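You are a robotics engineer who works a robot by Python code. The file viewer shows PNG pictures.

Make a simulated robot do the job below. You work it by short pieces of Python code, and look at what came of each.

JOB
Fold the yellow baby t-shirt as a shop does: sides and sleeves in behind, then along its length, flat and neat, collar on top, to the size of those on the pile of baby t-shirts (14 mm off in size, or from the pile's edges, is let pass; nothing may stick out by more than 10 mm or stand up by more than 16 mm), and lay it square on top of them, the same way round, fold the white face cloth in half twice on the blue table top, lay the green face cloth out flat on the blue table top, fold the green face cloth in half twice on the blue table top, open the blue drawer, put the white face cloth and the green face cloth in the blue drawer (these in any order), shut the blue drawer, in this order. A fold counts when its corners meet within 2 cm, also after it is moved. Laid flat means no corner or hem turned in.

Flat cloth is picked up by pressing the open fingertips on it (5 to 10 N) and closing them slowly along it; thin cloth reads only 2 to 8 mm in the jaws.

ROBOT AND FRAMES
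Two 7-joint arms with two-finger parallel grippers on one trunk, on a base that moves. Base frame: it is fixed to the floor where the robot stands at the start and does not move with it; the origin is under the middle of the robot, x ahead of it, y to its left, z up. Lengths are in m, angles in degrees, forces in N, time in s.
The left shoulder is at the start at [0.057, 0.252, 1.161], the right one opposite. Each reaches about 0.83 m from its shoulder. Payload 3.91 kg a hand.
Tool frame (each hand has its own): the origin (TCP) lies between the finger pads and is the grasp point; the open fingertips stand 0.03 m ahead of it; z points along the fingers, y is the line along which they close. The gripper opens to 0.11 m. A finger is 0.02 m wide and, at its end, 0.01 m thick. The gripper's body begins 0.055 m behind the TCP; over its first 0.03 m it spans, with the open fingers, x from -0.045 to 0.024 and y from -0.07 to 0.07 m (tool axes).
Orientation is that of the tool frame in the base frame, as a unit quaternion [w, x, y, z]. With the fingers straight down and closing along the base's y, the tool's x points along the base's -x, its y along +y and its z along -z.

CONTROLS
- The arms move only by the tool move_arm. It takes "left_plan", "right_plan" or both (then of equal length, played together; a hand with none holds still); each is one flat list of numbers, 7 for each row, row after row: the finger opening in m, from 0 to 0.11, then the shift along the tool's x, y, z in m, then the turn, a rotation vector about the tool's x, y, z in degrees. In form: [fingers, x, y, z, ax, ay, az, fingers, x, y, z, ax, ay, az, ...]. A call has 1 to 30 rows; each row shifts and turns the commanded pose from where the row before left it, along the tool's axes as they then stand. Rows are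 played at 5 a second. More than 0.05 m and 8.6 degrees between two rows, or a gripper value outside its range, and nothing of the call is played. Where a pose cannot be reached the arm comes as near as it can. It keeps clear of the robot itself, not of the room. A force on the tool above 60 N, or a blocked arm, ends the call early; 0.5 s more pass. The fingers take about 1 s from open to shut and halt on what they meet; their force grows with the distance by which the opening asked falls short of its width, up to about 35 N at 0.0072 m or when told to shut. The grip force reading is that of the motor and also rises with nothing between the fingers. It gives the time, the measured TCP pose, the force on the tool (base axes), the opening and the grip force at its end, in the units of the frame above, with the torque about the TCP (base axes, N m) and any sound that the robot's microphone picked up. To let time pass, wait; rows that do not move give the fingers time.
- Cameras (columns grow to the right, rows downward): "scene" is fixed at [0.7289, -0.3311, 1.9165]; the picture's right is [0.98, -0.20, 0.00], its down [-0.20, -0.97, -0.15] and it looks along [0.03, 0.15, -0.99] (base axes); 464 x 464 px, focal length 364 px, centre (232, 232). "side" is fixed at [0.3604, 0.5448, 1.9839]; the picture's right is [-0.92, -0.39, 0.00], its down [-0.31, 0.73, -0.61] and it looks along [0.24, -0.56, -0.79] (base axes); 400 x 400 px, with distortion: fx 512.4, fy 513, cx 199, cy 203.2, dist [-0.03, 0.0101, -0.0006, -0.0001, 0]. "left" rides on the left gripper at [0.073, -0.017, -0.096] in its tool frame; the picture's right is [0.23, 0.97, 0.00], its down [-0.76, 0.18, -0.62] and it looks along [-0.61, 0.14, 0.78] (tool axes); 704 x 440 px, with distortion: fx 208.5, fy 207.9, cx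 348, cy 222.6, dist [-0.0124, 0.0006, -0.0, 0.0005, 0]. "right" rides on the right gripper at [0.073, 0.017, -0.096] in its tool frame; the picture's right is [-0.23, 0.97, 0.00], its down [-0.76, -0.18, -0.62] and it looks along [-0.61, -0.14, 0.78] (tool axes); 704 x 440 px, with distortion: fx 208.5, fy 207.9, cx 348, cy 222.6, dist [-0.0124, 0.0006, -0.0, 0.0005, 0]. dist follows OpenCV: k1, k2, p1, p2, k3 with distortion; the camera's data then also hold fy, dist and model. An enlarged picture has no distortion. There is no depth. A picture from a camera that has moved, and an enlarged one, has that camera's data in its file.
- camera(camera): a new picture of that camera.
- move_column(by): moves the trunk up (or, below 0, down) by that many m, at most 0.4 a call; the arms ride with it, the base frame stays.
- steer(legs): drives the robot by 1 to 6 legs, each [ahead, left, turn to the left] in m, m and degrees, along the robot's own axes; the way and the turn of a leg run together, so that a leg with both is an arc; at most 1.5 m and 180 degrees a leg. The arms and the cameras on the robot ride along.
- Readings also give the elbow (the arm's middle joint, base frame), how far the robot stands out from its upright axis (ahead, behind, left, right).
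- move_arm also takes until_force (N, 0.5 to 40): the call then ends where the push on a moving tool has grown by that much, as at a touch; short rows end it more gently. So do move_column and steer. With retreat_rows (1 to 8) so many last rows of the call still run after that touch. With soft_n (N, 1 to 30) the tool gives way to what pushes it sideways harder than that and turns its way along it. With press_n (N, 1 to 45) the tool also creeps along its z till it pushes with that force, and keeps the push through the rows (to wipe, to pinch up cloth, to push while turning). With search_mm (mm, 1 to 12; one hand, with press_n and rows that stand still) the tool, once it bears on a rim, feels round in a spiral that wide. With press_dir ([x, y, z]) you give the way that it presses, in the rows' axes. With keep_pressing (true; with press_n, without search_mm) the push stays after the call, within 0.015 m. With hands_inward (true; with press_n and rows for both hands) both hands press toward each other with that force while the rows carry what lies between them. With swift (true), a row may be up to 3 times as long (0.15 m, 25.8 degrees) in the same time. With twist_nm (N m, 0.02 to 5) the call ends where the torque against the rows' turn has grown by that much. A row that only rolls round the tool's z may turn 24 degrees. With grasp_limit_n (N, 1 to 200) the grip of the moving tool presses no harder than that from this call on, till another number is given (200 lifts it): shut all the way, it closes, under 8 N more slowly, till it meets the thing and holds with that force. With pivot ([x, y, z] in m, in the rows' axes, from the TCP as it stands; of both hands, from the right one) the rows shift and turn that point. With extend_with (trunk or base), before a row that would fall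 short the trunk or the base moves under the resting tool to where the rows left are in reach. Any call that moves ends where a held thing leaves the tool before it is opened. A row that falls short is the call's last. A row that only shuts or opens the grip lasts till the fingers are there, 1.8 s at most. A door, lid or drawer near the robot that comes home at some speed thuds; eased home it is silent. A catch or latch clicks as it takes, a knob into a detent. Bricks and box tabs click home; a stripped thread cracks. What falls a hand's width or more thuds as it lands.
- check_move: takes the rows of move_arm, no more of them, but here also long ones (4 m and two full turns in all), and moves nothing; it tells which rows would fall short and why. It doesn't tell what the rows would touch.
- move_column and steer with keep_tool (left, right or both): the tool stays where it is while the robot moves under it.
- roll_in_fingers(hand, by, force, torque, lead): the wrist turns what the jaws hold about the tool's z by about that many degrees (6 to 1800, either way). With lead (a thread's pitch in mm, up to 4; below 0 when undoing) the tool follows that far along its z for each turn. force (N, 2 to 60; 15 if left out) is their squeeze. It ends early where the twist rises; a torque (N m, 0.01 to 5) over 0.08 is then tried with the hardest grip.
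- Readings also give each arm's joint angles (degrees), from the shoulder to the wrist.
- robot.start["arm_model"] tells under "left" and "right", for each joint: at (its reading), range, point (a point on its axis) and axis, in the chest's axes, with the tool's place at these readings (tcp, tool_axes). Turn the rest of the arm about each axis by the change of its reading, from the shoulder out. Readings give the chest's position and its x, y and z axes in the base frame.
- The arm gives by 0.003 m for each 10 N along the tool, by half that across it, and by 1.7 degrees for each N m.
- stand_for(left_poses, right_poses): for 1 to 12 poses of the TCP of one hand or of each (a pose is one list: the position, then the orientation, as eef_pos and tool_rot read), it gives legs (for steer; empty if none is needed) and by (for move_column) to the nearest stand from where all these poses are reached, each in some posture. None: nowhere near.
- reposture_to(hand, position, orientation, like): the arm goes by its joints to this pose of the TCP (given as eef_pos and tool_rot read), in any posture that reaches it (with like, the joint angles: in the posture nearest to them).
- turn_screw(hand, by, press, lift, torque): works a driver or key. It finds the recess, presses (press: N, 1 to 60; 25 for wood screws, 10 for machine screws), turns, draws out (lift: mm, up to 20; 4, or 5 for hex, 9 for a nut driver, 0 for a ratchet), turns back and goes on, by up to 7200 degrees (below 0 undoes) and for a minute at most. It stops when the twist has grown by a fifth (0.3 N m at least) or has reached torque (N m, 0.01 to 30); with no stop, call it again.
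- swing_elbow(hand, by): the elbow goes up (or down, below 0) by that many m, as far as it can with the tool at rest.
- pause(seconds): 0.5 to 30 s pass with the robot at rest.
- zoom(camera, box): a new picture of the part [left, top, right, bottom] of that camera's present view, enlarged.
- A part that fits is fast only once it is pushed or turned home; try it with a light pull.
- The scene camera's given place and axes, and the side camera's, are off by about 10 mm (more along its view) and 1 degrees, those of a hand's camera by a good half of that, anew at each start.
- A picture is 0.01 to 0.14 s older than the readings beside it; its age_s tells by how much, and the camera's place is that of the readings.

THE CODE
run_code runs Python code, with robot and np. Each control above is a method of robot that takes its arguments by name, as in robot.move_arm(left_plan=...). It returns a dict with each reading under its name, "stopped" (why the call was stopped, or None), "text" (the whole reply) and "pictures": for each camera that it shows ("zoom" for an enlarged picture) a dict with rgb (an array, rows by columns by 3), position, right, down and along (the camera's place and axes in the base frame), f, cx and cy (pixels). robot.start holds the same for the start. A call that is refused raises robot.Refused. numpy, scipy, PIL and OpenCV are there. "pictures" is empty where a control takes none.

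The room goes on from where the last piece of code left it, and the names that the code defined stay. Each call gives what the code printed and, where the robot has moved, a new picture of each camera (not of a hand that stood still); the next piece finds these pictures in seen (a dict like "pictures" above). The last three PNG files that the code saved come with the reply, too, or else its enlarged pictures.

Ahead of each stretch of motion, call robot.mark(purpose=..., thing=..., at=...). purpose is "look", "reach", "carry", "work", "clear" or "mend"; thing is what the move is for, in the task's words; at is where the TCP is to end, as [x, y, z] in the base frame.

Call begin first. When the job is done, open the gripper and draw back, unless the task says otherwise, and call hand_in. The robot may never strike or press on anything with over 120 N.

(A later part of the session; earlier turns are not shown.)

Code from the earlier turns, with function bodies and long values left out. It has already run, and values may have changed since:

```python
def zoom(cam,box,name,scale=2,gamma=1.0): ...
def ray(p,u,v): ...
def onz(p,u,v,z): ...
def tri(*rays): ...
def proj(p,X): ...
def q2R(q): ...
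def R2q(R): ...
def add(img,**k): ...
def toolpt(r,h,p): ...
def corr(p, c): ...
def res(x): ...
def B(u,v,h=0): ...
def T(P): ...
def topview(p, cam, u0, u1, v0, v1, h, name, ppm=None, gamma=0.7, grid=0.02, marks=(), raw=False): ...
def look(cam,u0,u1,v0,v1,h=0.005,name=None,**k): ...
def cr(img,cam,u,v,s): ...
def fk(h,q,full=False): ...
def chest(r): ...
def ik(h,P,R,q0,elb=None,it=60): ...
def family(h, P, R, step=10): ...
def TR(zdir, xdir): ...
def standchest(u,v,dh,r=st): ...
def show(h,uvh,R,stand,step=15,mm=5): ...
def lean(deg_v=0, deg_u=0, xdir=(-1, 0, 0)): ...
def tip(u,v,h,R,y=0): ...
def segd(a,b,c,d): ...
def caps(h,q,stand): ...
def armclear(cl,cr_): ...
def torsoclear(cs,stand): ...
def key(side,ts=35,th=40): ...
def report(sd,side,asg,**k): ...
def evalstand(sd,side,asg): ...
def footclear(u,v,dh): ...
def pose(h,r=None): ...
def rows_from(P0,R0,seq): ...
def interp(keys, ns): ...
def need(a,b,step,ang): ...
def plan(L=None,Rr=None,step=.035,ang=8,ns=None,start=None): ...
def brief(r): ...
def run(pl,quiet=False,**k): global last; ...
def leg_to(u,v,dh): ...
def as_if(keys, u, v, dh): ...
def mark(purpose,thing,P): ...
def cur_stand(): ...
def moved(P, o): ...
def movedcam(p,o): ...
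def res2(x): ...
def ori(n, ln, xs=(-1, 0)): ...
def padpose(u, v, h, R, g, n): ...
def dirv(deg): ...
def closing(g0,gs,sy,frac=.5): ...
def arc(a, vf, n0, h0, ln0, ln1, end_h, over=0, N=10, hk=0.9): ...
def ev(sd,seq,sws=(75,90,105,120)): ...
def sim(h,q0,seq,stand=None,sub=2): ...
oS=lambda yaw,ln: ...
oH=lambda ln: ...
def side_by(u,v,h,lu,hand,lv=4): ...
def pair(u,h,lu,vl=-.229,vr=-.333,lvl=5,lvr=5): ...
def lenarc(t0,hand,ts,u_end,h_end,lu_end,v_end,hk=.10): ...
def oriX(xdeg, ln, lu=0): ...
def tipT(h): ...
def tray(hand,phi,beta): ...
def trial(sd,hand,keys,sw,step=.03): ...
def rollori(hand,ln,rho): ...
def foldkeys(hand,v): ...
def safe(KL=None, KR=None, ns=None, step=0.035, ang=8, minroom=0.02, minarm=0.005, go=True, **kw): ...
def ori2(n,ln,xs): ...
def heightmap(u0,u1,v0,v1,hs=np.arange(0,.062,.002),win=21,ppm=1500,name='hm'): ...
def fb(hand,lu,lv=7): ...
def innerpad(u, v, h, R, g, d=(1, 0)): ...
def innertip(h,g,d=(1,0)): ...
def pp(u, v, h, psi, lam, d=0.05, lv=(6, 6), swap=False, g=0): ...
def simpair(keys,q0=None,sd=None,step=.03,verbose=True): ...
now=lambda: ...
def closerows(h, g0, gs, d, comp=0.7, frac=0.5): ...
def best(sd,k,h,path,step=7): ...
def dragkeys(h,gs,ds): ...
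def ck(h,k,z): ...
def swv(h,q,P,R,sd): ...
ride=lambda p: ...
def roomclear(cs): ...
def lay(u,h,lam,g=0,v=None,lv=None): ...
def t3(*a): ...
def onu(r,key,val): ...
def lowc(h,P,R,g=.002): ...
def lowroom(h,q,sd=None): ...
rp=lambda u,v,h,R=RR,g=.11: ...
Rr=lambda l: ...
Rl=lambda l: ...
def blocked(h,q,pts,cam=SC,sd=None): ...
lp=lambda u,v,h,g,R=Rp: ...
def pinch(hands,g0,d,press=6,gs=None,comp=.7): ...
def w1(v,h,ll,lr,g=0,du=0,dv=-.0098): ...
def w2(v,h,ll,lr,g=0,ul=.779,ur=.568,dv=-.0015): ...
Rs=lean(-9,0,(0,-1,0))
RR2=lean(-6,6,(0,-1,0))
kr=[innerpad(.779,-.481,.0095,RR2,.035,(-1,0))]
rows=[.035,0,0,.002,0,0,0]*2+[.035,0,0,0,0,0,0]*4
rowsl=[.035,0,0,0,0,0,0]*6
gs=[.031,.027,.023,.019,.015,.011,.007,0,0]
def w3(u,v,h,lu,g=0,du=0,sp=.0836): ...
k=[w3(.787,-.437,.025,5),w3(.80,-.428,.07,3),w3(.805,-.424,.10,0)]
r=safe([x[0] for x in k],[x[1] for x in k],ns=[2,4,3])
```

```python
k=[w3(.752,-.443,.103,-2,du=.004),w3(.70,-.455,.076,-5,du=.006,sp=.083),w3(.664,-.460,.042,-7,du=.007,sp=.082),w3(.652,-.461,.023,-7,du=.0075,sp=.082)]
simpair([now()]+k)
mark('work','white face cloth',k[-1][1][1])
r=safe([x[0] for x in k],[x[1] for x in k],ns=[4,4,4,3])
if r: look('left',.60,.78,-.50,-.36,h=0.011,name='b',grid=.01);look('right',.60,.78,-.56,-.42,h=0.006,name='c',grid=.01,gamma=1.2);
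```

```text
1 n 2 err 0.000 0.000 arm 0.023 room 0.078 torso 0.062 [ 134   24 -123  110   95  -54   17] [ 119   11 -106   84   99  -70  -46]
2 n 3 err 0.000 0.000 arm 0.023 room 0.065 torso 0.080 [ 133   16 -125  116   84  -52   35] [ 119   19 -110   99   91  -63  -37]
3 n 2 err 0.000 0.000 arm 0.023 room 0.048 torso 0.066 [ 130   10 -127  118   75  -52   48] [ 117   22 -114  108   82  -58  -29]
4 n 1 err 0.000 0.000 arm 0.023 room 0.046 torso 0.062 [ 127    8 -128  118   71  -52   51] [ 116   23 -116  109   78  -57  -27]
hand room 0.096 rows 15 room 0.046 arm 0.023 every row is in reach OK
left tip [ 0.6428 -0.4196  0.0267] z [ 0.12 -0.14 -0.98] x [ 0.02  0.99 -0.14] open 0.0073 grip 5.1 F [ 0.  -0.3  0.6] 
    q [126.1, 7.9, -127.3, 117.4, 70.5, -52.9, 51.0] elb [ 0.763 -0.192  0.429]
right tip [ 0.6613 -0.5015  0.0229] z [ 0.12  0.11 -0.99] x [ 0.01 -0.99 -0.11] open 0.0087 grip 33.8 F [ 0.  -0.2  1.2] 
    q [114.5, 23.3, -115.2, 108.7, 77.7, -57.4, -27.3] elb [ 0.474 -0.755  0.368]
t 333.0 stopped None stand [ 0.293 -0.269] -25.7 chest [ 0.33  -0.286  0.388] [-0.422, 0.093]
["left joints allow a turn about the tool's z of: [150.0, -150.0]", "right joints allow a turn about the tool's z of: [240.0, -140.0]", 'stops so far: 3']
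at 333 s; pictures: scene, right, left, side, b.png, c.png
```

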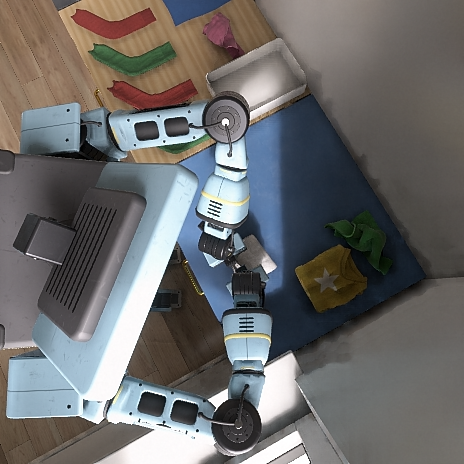

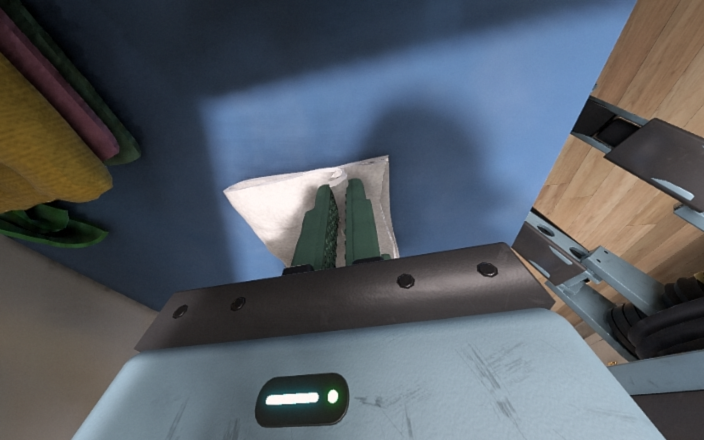

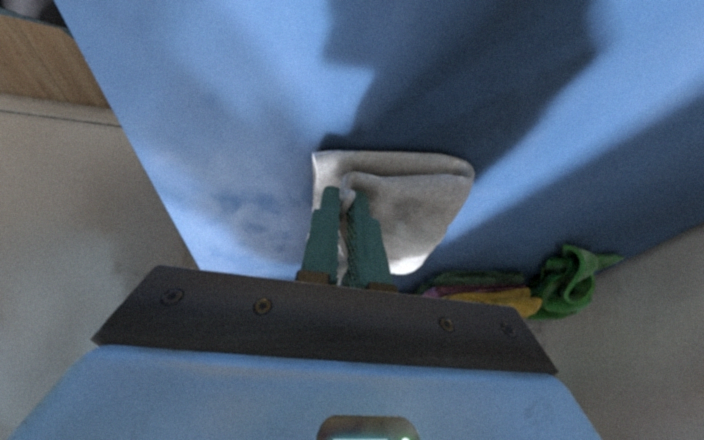

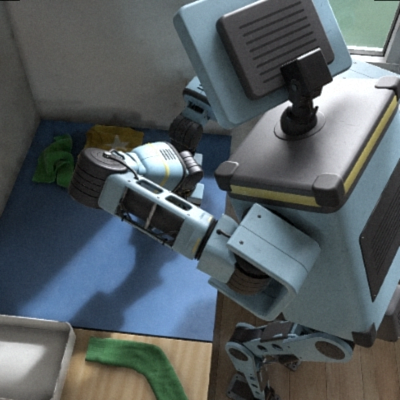

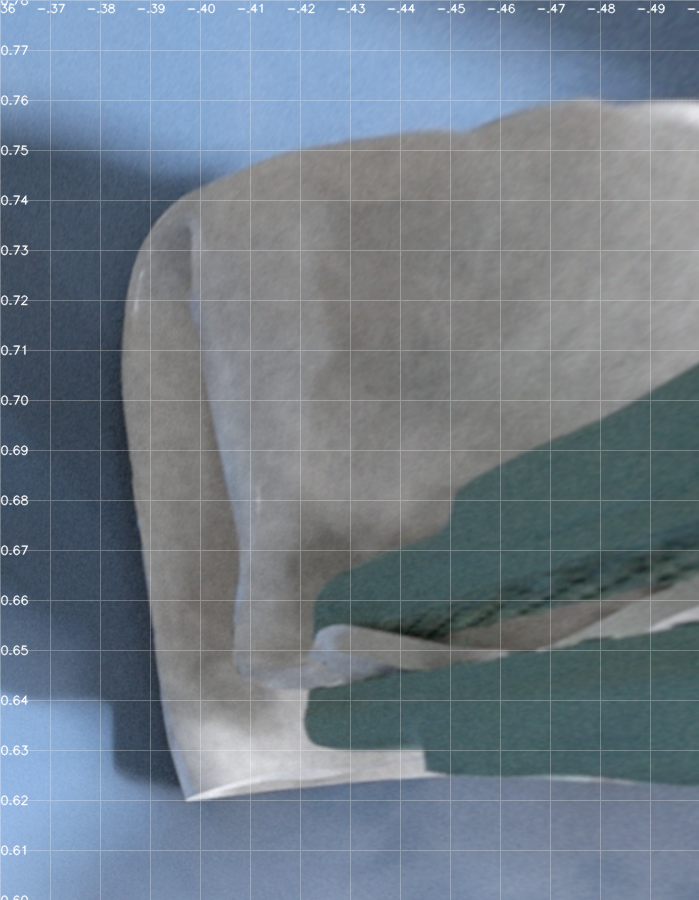

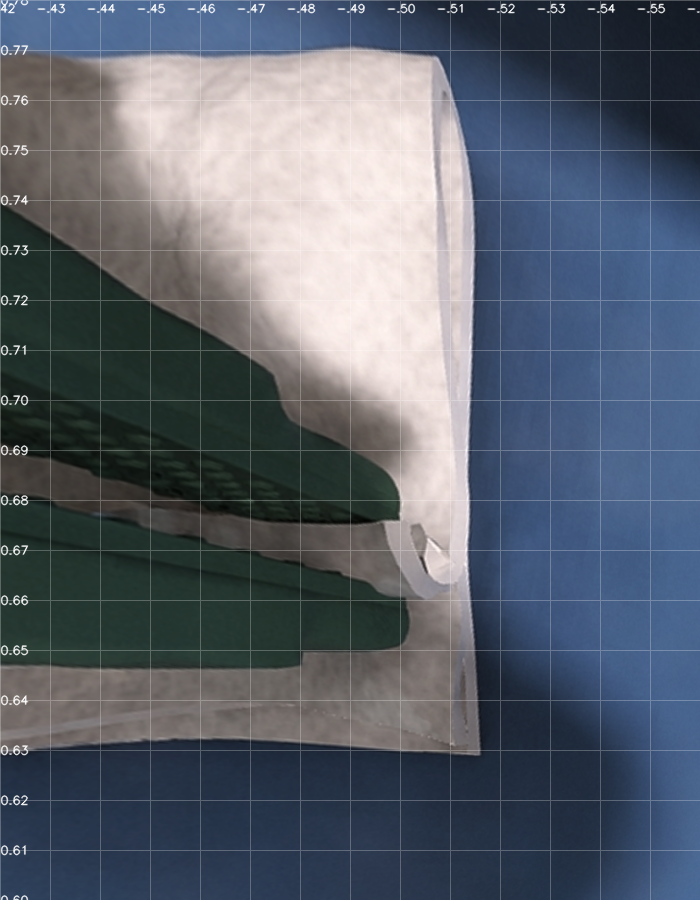

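```python
Ra,Rb=lean(8,-5,(0,1,0)),lean(-6,-5,(0,-1,0))
kl=[innerpad(.645,-.417,.024,Ra,.007,(1,0)),innerpad(.645,-.417,.024,Ra,.018,(1,0)),innerpad(.645,-.417,.024,Ra,.034,(1,0))]
kr=[innerpad(.662,-.497,.0185,Rb,.008,(1,0)),innerpad(.662,-.497,.0185,Rb,.018,(1,0)),innerpad(.662,-.497,.0185,Rb,.034,(1,0))]
kl[0]=(0,*kl[0][1:]);kr[0]=(0,*kr[0][1:])
mark('work','white face cloth',kr[0][1])
r=safe(kl,kr,ns=[2,2,2])
if r: zoom('left',[270,130,430,240],'a',scale=1,gamma=1.2);zoom('right',[290,130,450,240],'b',scale=1,gamma=1.3);look('right',.60,.72,-.55,-.43,h=0.010,name='c',grid=.01,gamma=1.3);
```

```text
hand room 0.092 rows 6 room 0.045 arm 0.020 every row is in reach OK
left tip [ 0.6287 -0.417   0.0223] z [ 0.09 -0.13 -0.99] x [ 0.01  0.99 -0.13] open 0.0344 grip 0.1 F [-0.3 -0.  -0.1] 
    q [125.8, 7.2, -127.3, 118.2, 71.0, -52.3, 52.6] elb [ 0.762 -0.196  0.426]
right tip [ 0.645  -0.4968  0.0167] z [ 0.09  0.1  -0.99] x [ 0.01 -0.99 -0.1 ] open 0.0339 grip 0.1 F [ 0.8 -0.1  0.9] 
    q [115.0, 22.8, -116.6, 110.3, 78.4, -57.8, -25.6] elb [ 0.475 -0.754  0.368]
t 334.7 stopped None stand [ 0.293 -0.269] -25.7 chest [ 0.33  -0.286  0.387] [-0.422, 0.093]
["left joints allow a turn about the tool's z of: [140.0, -150.0]", "right joints allow a turn about the tool's z of: [230.0, -150.0]", 'stops so far: 3']
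at 335 s; pictures: scene, right, left, side, a.png, b.png, c.png
```

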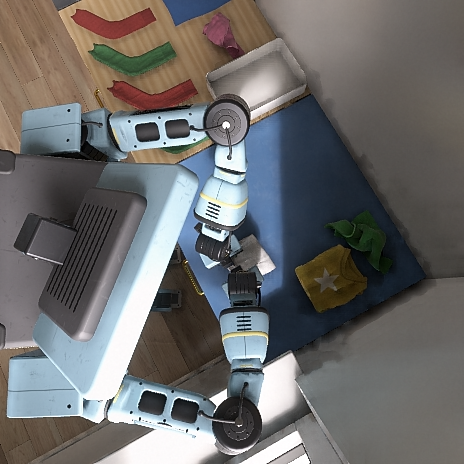

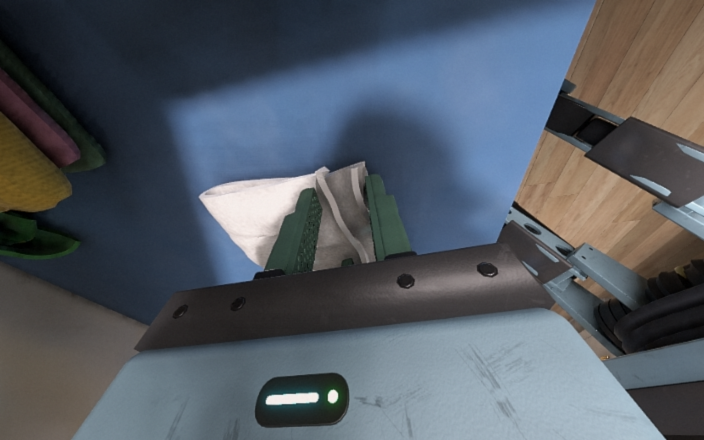

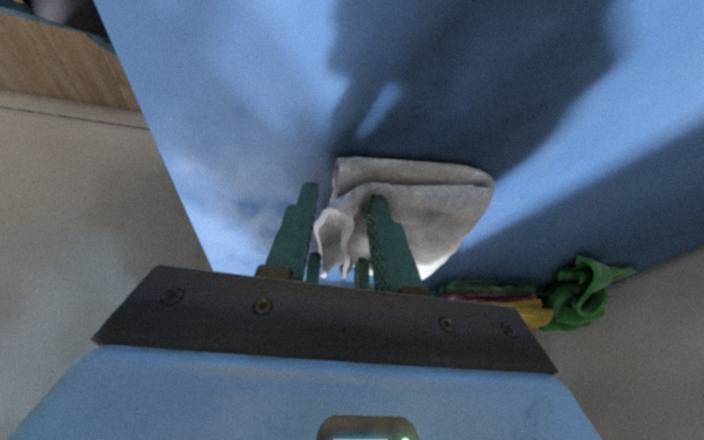

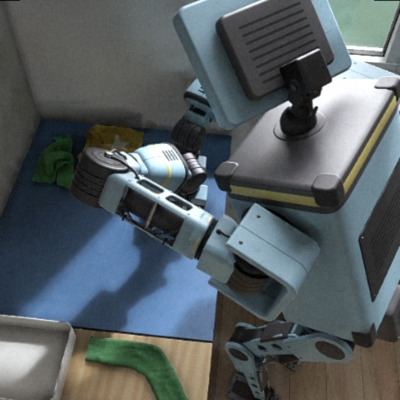

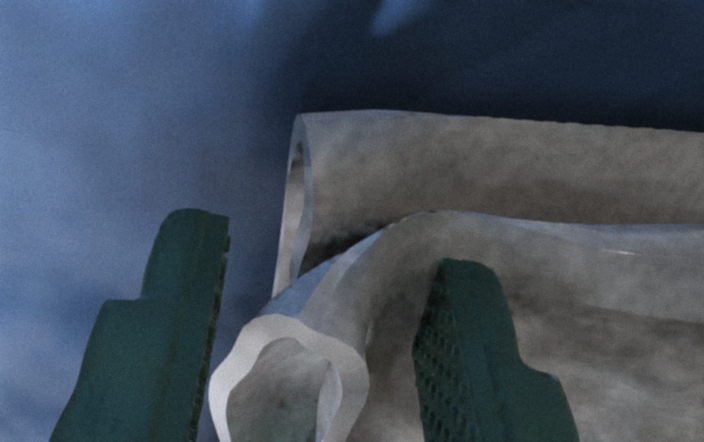

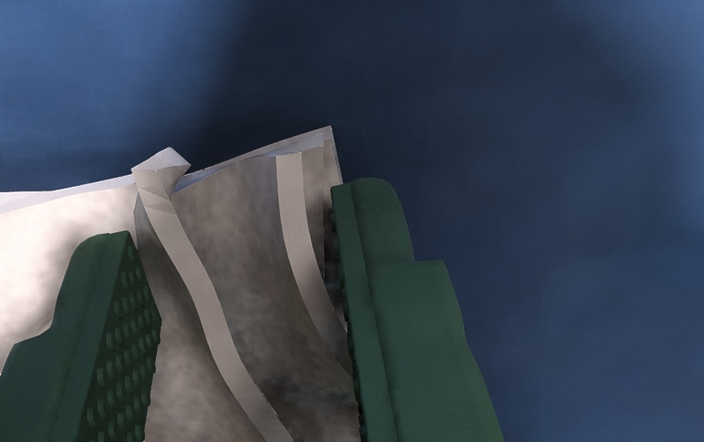

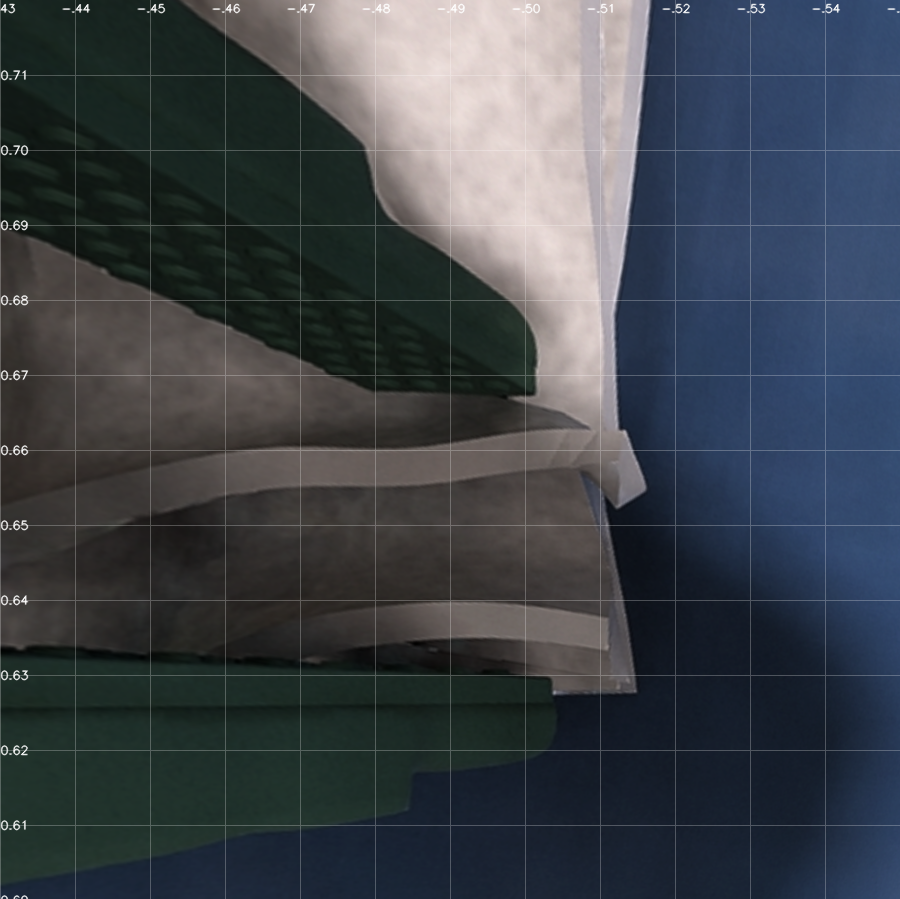

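```python
Ra,Rb=lean(7,1,(0,1,0)),lean(-5,1,(0,-1,0))
kl=[innerpad(.640,-.416,.0265,Ra,.034,(1,0)),innerpad(.622,-.415,.0265,Ra,.034,(1,0)),innerpad(.622,-.415,.019,Ra,.034,(1,0))]
kr=[innerpad(.657,-.500,.0205,Rb,.034,(1,0)),innerpad(.636,-.503,.0205,Rb,.034,(1,0)),innerpad(.636,-.503,.013,Rb,.034,(1,0))]
mark('work','white face cloth',kr[-1][1])
r=safe(kl,kr,ns=[2,4,2])
rows=[.034,0,0,0,0,0,0]*5
r=run(dict(left_plan=rows,right_plan=rows),press_n=6)
kl=[innerpad(.622,-.412,.045,Ra,.034,(1,0))];kr=[innerpad(.636,-.506,.042,Rb,.034,(1,0))]
mark('clear','white face cloth',kr[-1][1])
r=safe(kl,kr,ns=[3])
zoom('left',[270,110,500,260],'a',scale=1,gamma=1.2);zoom('right',[250,110,430,230],'b',scale=1,gamma=1.3);look('right',.60,.72,-.55,-.43,h=0.010,name='c',grid=.01,gamma=1.3);
```

```text
hand room 0.092 rows 8 room 0.044 arm 0.020 every row is in reach OK
left tip [ 0.6043 -0.4151  0.0193] z [-0.01 -0.12 -0.99] x [-0.01  0.99 -0.12] open 0.0344 grip 0.0 F [-0.2 -0.1  0.8] 
    q [123.7, 7.8, -126.4, 117.6, 76.1, -49.4, 49.0] elb [ 0.764 -0.193  0.419]
right tip [ 0.6194 -0.5029  0.014 ] z [-0.01  0.08 -1.  ] x [-0.   -1.   -0.08] open 0.0339 grip 0.0 F [0.2 0.2 3.7] 
    q [114.3, 23.4, -117.0, 110.5, 83.4, -60.9, -28.0] elb [ 0.473 -0.755  0.368]
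t 336.6 stopped None stand [ 0.293 -0.269] -25.7 chest [ 0.329 -0.286  0.39 ] [-0.422, 0.093]
["left joints allow a turn about the tool's z of: [160.0, -130.0]", "right joints allow a turn about the tool's z of: [200.0, -140.0]", 'stops so far: 3']
left tip [ 0.6047 -0.4152  0.0153] z [-0.01 -0.12 -0.99] x [-0.01  0.99 -0.12] open 0.0344 grip 0.0 F [ 0.1 -0.2  3.5] 
    q [123.2, 7.7, -126.6, 117.2, 75.4, -49.3, 49.3] elb [ 0.764 -0.194  0.415]
right tip [ 0.6197 -0.5027  0.0133] z [-0.01  0.09 -1.  ] x [-0.   -1.   -0.09] open 0.0336 grip 0.1 F [-0.3 -0.7  5.2] 
    q [114.2, 23.3, -117.0, 110.4, 83.2, -60.8, -27.9] elb [ 0.473 -0.755  0.368]
t 338.1 stopped None stand [ 0.293 -0.269] -25.7 chest [ 0.329 -0.286  0.39 ] [-0.422, 0.093]
["left joints allow a turn about the tool's z of: [170.0, -130.0]", "right joints allow a turn about the tool's z of: [200.0, -140.0]", 'stops so far: 3']
hand room 0.099 rows 3 room 0.039 arm 0.025 every row is in reach OK
left tip [ 0.6048 -0.4123  0.0448] z [-0.03 -0.12 -0.99] x [ 0.    0.99 -0.12] open 0.0344 grip 0.0 F [-0.2 -0.  -0.3] 
    q [126.4, 9.9, -124.1, 120.0, 79.6, -50.5, 46.7] elb [ 0.765 -0.181  0.435]
right tip [ 0.6187 -0.5063  0.0406] z [-0.02  0.09 -1.  ] x [-0.   -1.   -0.09] open 0.0339 grip 0.0 F [0.1 0.1 0. ] 
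    q [116.8, 25.1, -114.9, 112.5, 86.4, -63.2, -29.0] elb [ 0.467 -0.762  0.382]
t 339.2 stopped None stand [ 0.293 -0.269] -25.7 chest [ 0.33  -0.286  0.39 ] [-0.422, 0.093]
["left joints allow a turn about the tool's z of: [170.0, -130.0]", "right joints allow a turn about the tool's z of: [200.0, -140.0]", 'stops so far: 3']
at 339 s; pictures: scene, right, left, side, a.png, b.png, c.png
```

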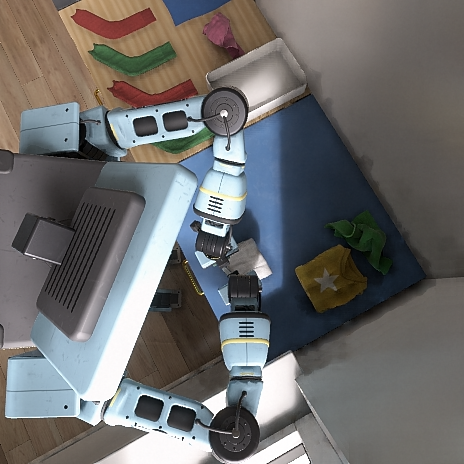

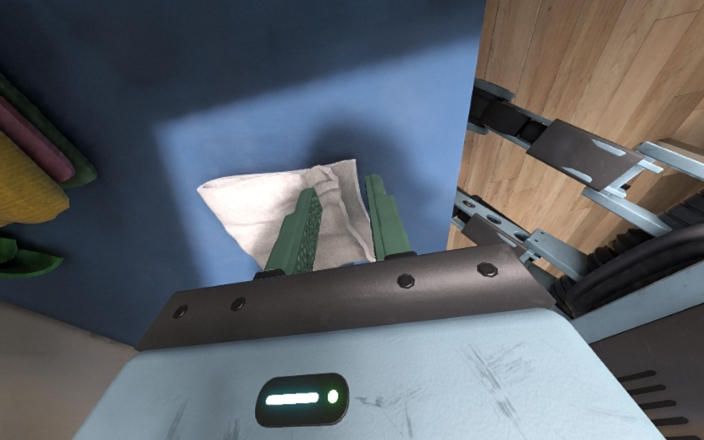

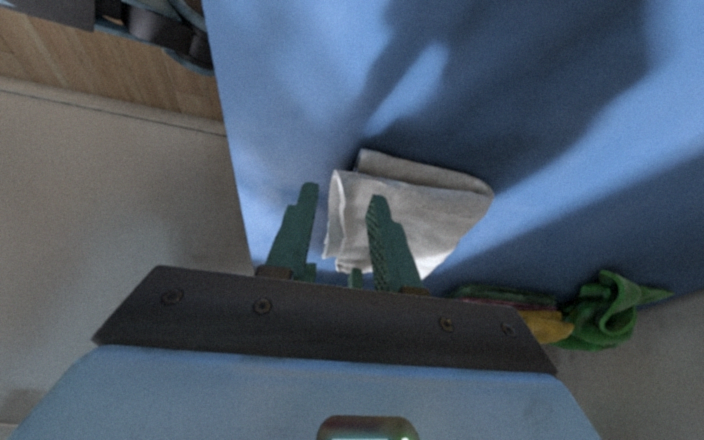

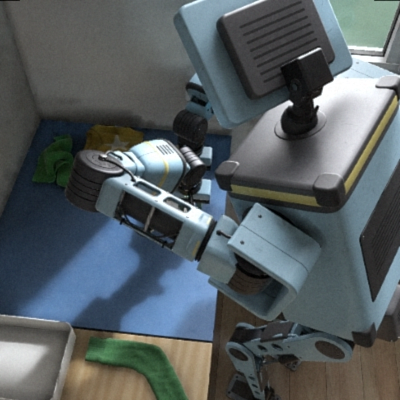

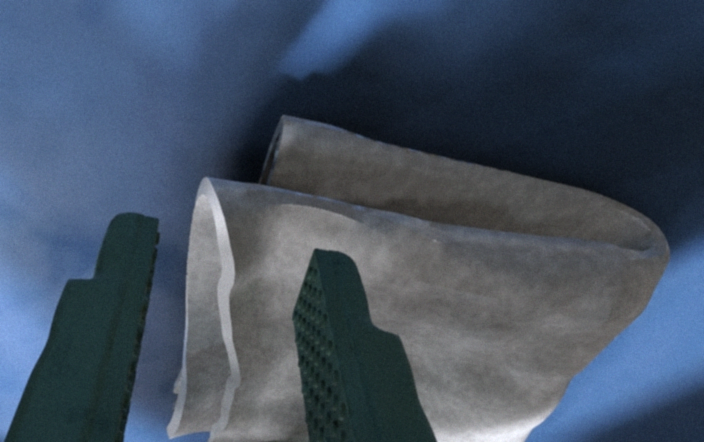

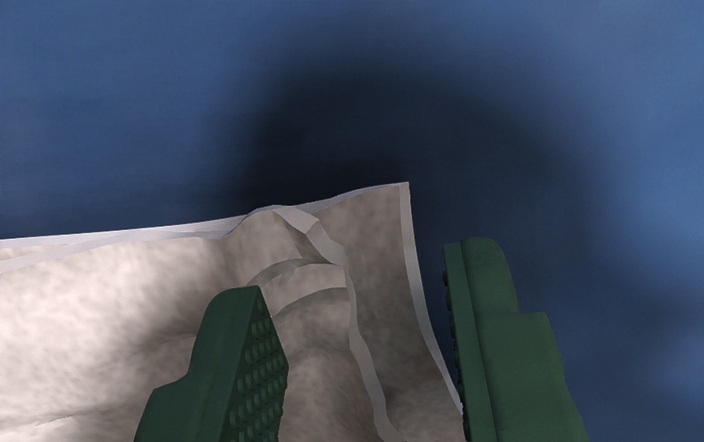

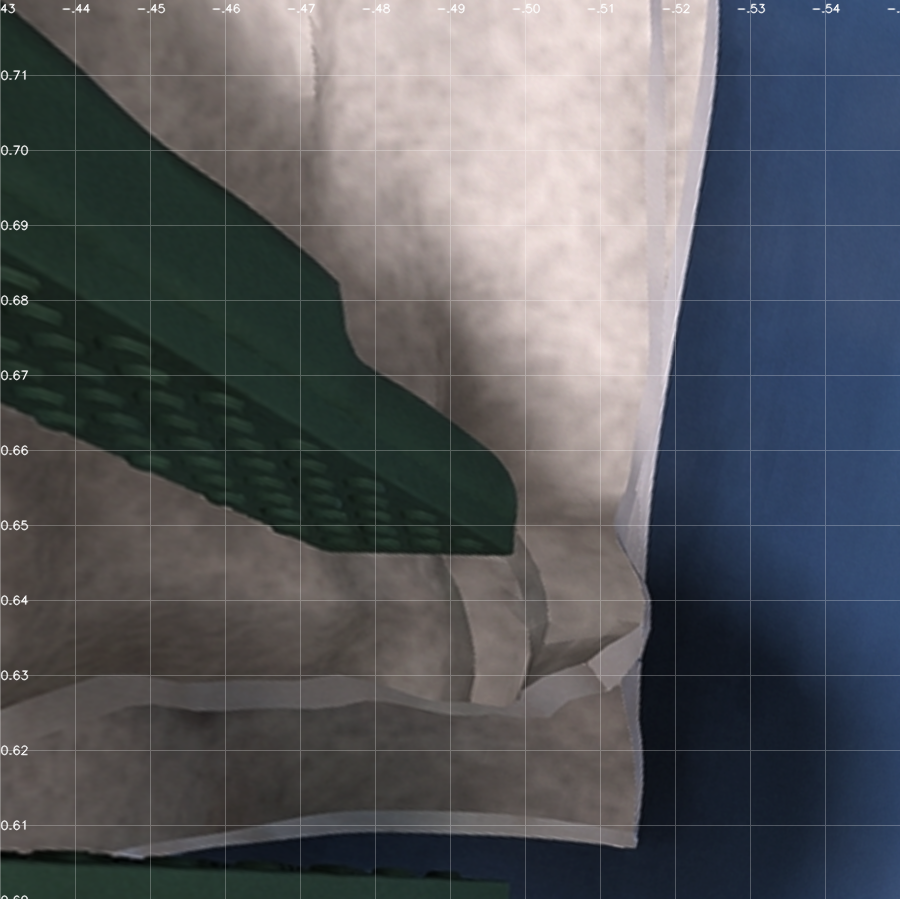

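```python
zoom('right',[295,145,375,205],'a',scale=2,gamma=1.1);zoom('left',[300,220,400,295],'b',scale=2,gamma=1.1);look('side',.58,.78,-.56,-.36,h=0.012,name='c',grid=.01,gamma=1.2);
```

```text
at 339 s; pictures: a.png, b.png, c.png
```

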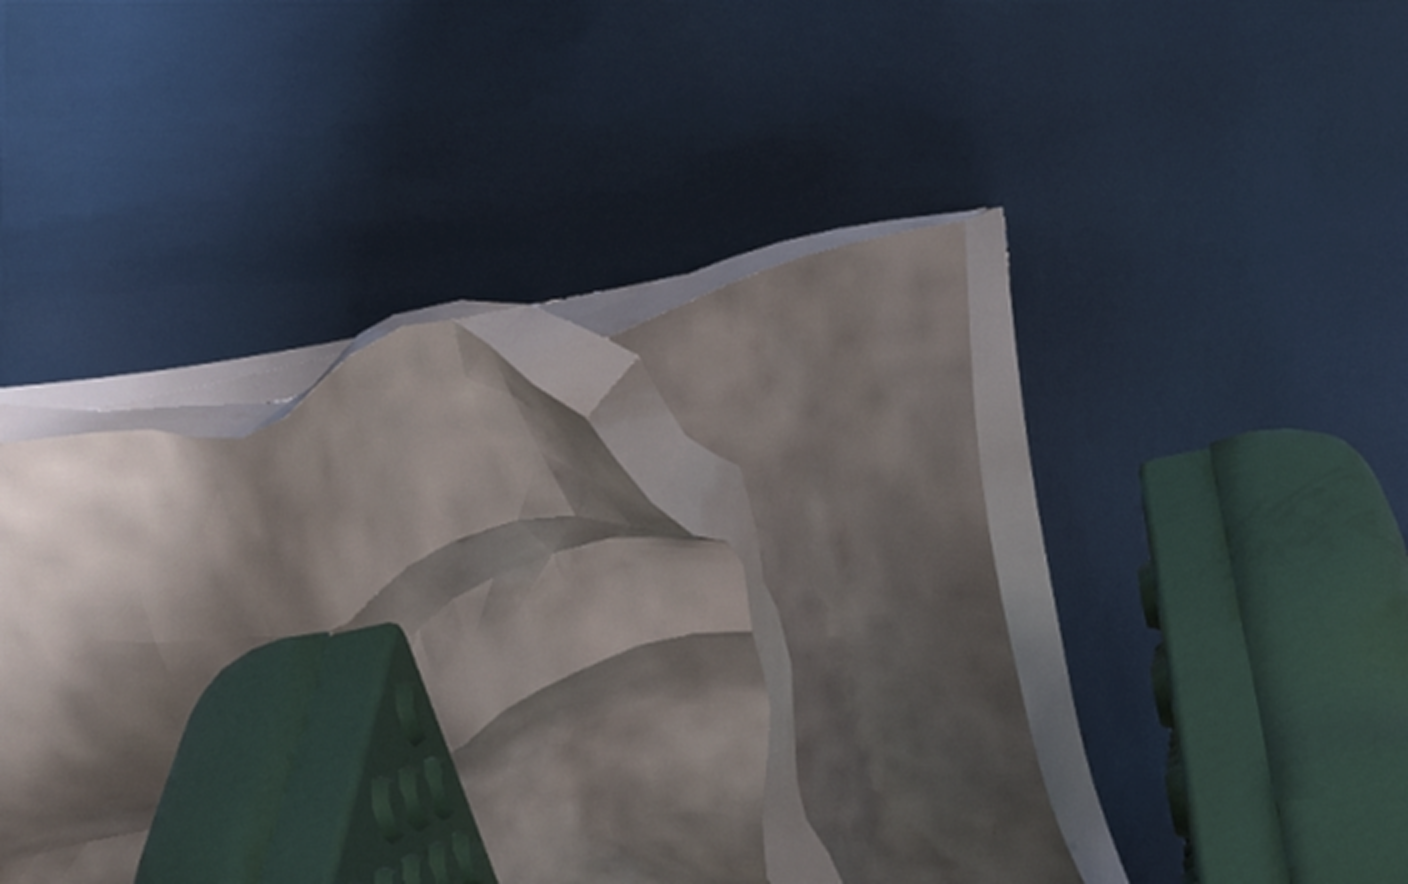

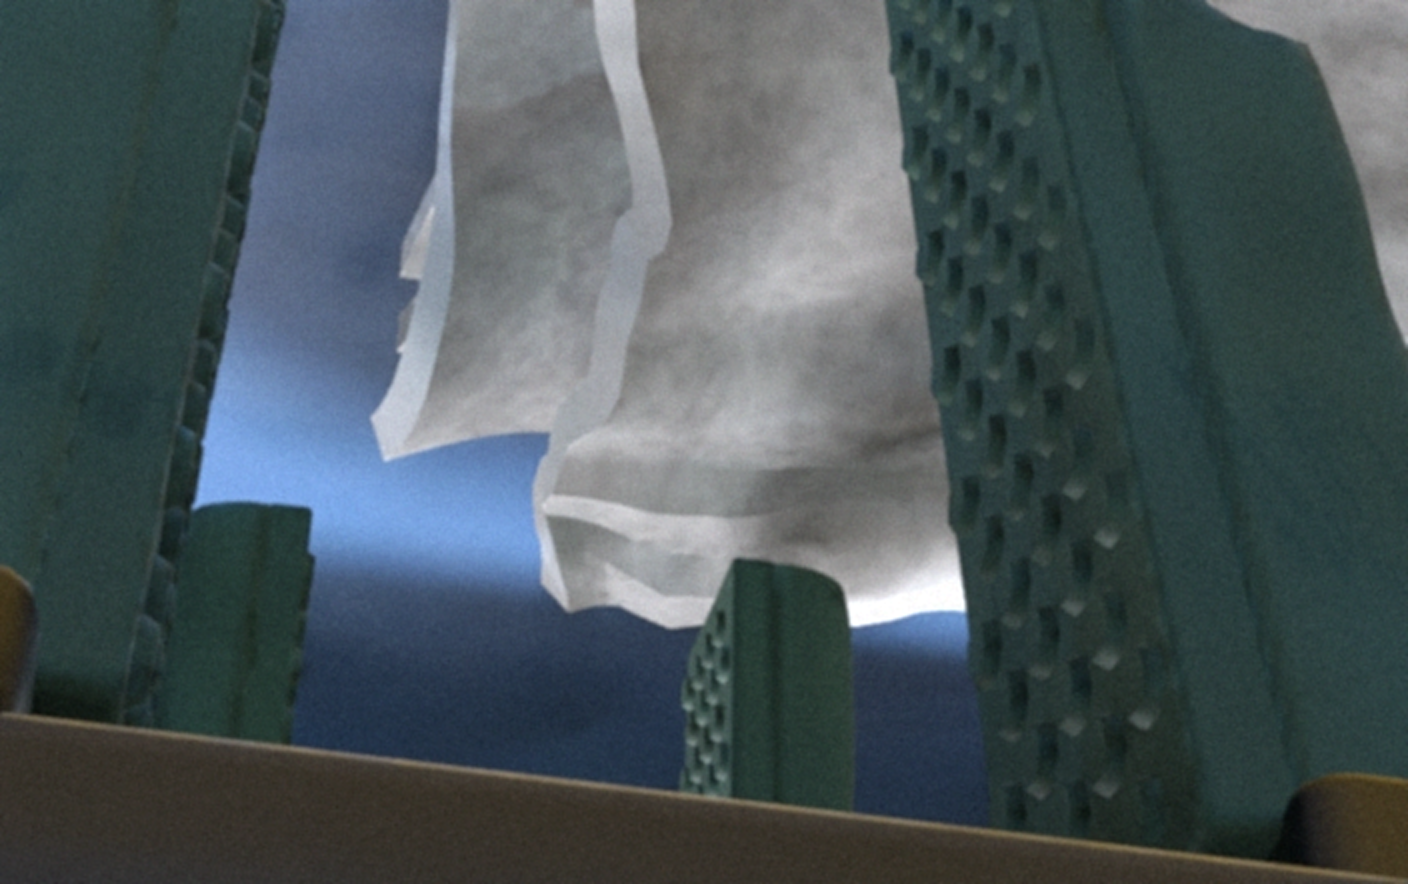

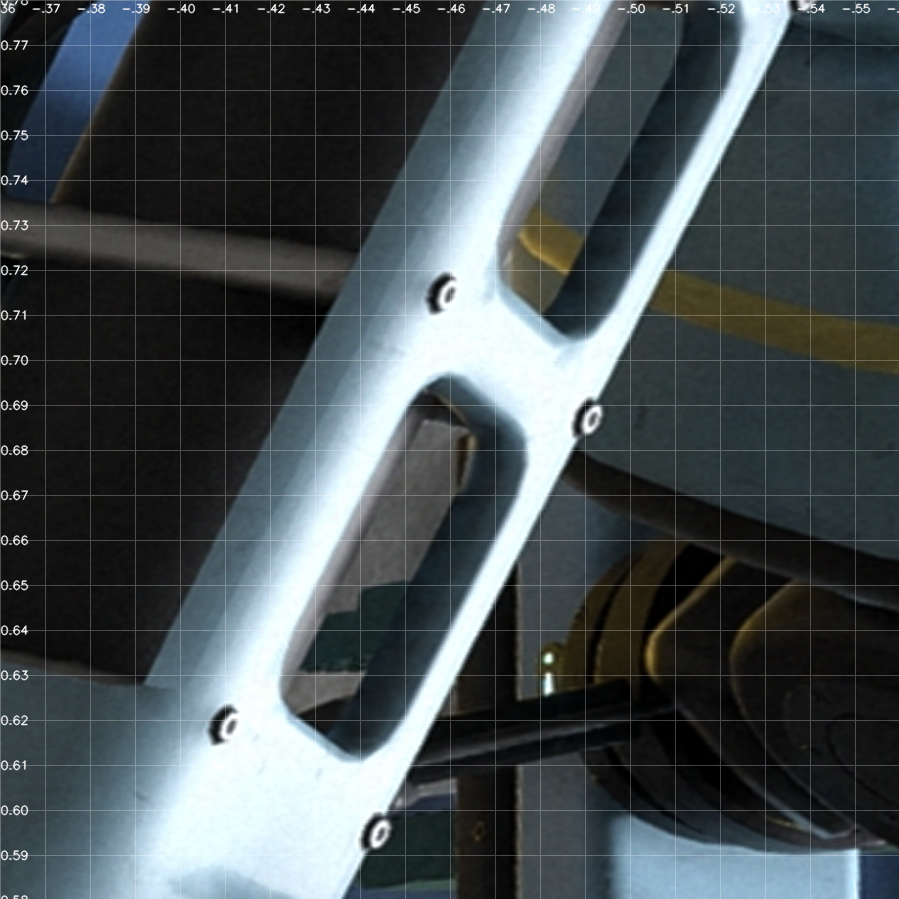

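```python
print('C',t3(('a','right',985,215,2),('b','left',382,440,2)))
print('D',t3(('a','right',612,385,2),('b','left',565,600,2)))
print('D bump',t3(('a','right',455,312,2),('b','left',672,615,2)))
for n,p,h in(('A',(402,275),.006),('B',(400,345),.010),('C',(382,440),.016)): print(n,onu(cr('b','left',*p,2),'h',h))
```

```text
C (array([ 0.6045, -0.5189,  0.0186]), array([0.0031, 0.0031]))
D (array([ 0.6232, -0.5215,  0.0316]), array([0.0027, 0.0027]))
D bump (array([ 0.632 , -0.5253,  0.0288]), array([0.0005, 0.0005]))
A [ 0.6005 -0.5095  0.006 ]
B [ 0.6016 -0.5151  0.01  ]
C [ 0.6015 -0.5225  0.016 ]
at 339 s; pictures: none, as the robot has not moved
```

```python
look('left',.57,.75,-.50,-.36,h=0.012,name='b',grid=.01);look('scene',.56,.78,-.57,-.35,h=0.012,name='a',grid=.01,gamma=1.3);
```

```text
at 339 s; pictures: b.png, a.png
```

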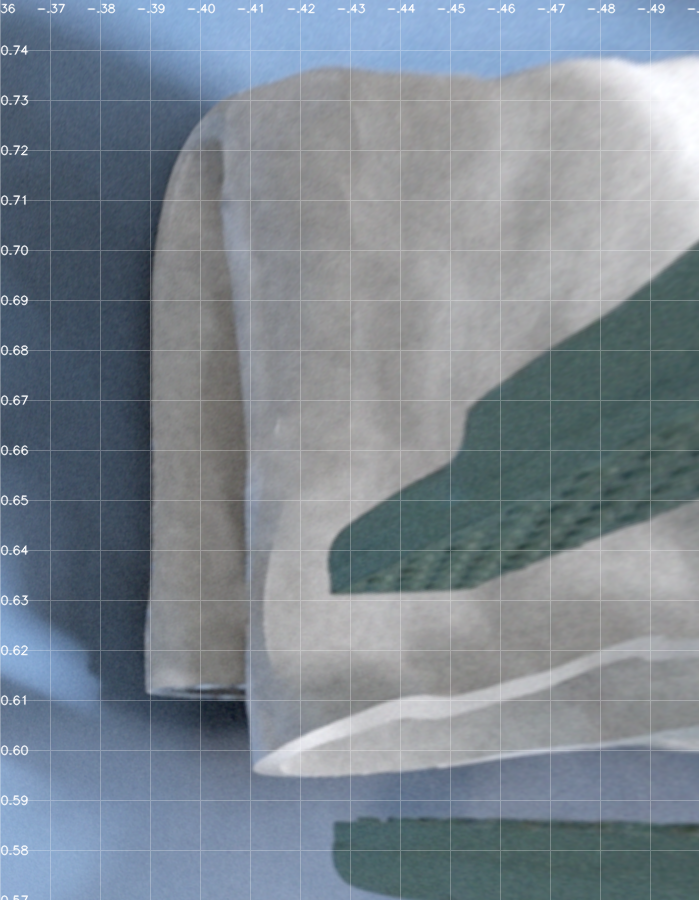

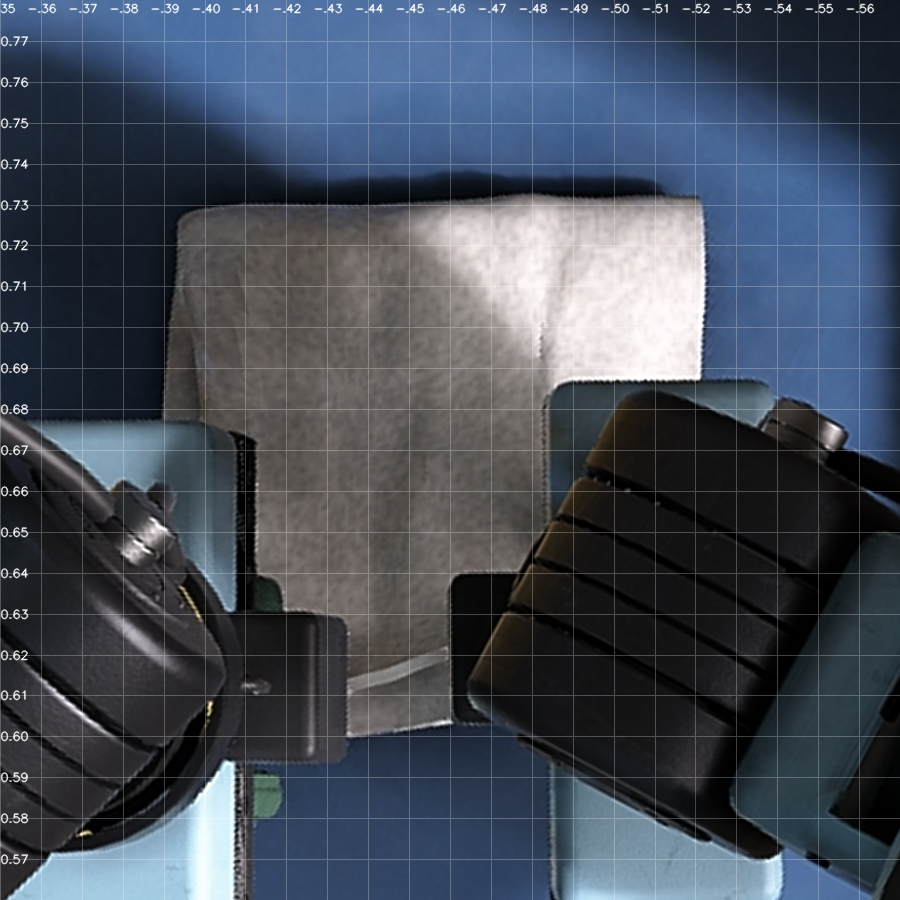

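```python
Ra,Rb=lean(3,0,(0,1,0)),lean(-2,0,(0,-1,0))
kl=[(.034,*tip(.635,-.378,.04,Ra)),(.034,*tip(.642,-.375,.011,Ra)),(.034,*tip(.642,-.379,.009,Ra))]
kr=[(.02,*tip(.628,-.542,.038,Rb)),(.02,*tip(.630,-.544,.008,Rb)),(.02,*tip(.630,-.519,.005,Rb))]
mark('mend','white face cloth',kr[-1][1])
r=safe(kl,kr,ns=[3,3,6])
if r: look('left',.57,.75,-.50,-.36,h=0.012,name='b',grid=.01);look('right',.58,.70,-.55,-.43,h=0.010,name='c',grid=.01,gamma=1.3);zoom('left',[230,170,450,300],'a',scale=1,gamma=1.1)
```

```text
hand room 0.068 rows 12 room 0.029 arm 0.057 every row is in reach OK
left tip [ 0.6426 -0.3794  0.0096] z [ 0.   -0.06 -1.  ] x [ 0.    1.   -0.06] open 0.0344 grip 0.0 F [-0.2  0.3  0.2] 
    q [123.1, 14.8, -127.2, 117.9, 77.5, -52.9, 40.8] elb [ 0.778 -0.156  0.408]
right tip [ 0.6302 -0.5185  0.0045] z [-0.01  0.03 -1.  ] x [ 0.   -1.   -0.03] open 0.0199 grip 0.1 F [-0.1 -0.3  0.1] 
    q [114.6, 22.8, -117.6, 108.3, 82.1, -62.3, -29.1] elb [ 0.476 -0.754  0.364]
t 341.9 stopped None stand [ 0.293 -0.269] -25.7 chest [ 0.33  -0.286  0.386] [-0.422, 0.093]
["left joints allow a turn about the tool's z of: [210.0, -140.0]", "right joints allow a turn about the tool's z of: [200.0, -140.0]", 'stops so far: 3']
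at 342 s; pictures: scene, right, left, side, b.png, c.png, a.png
```

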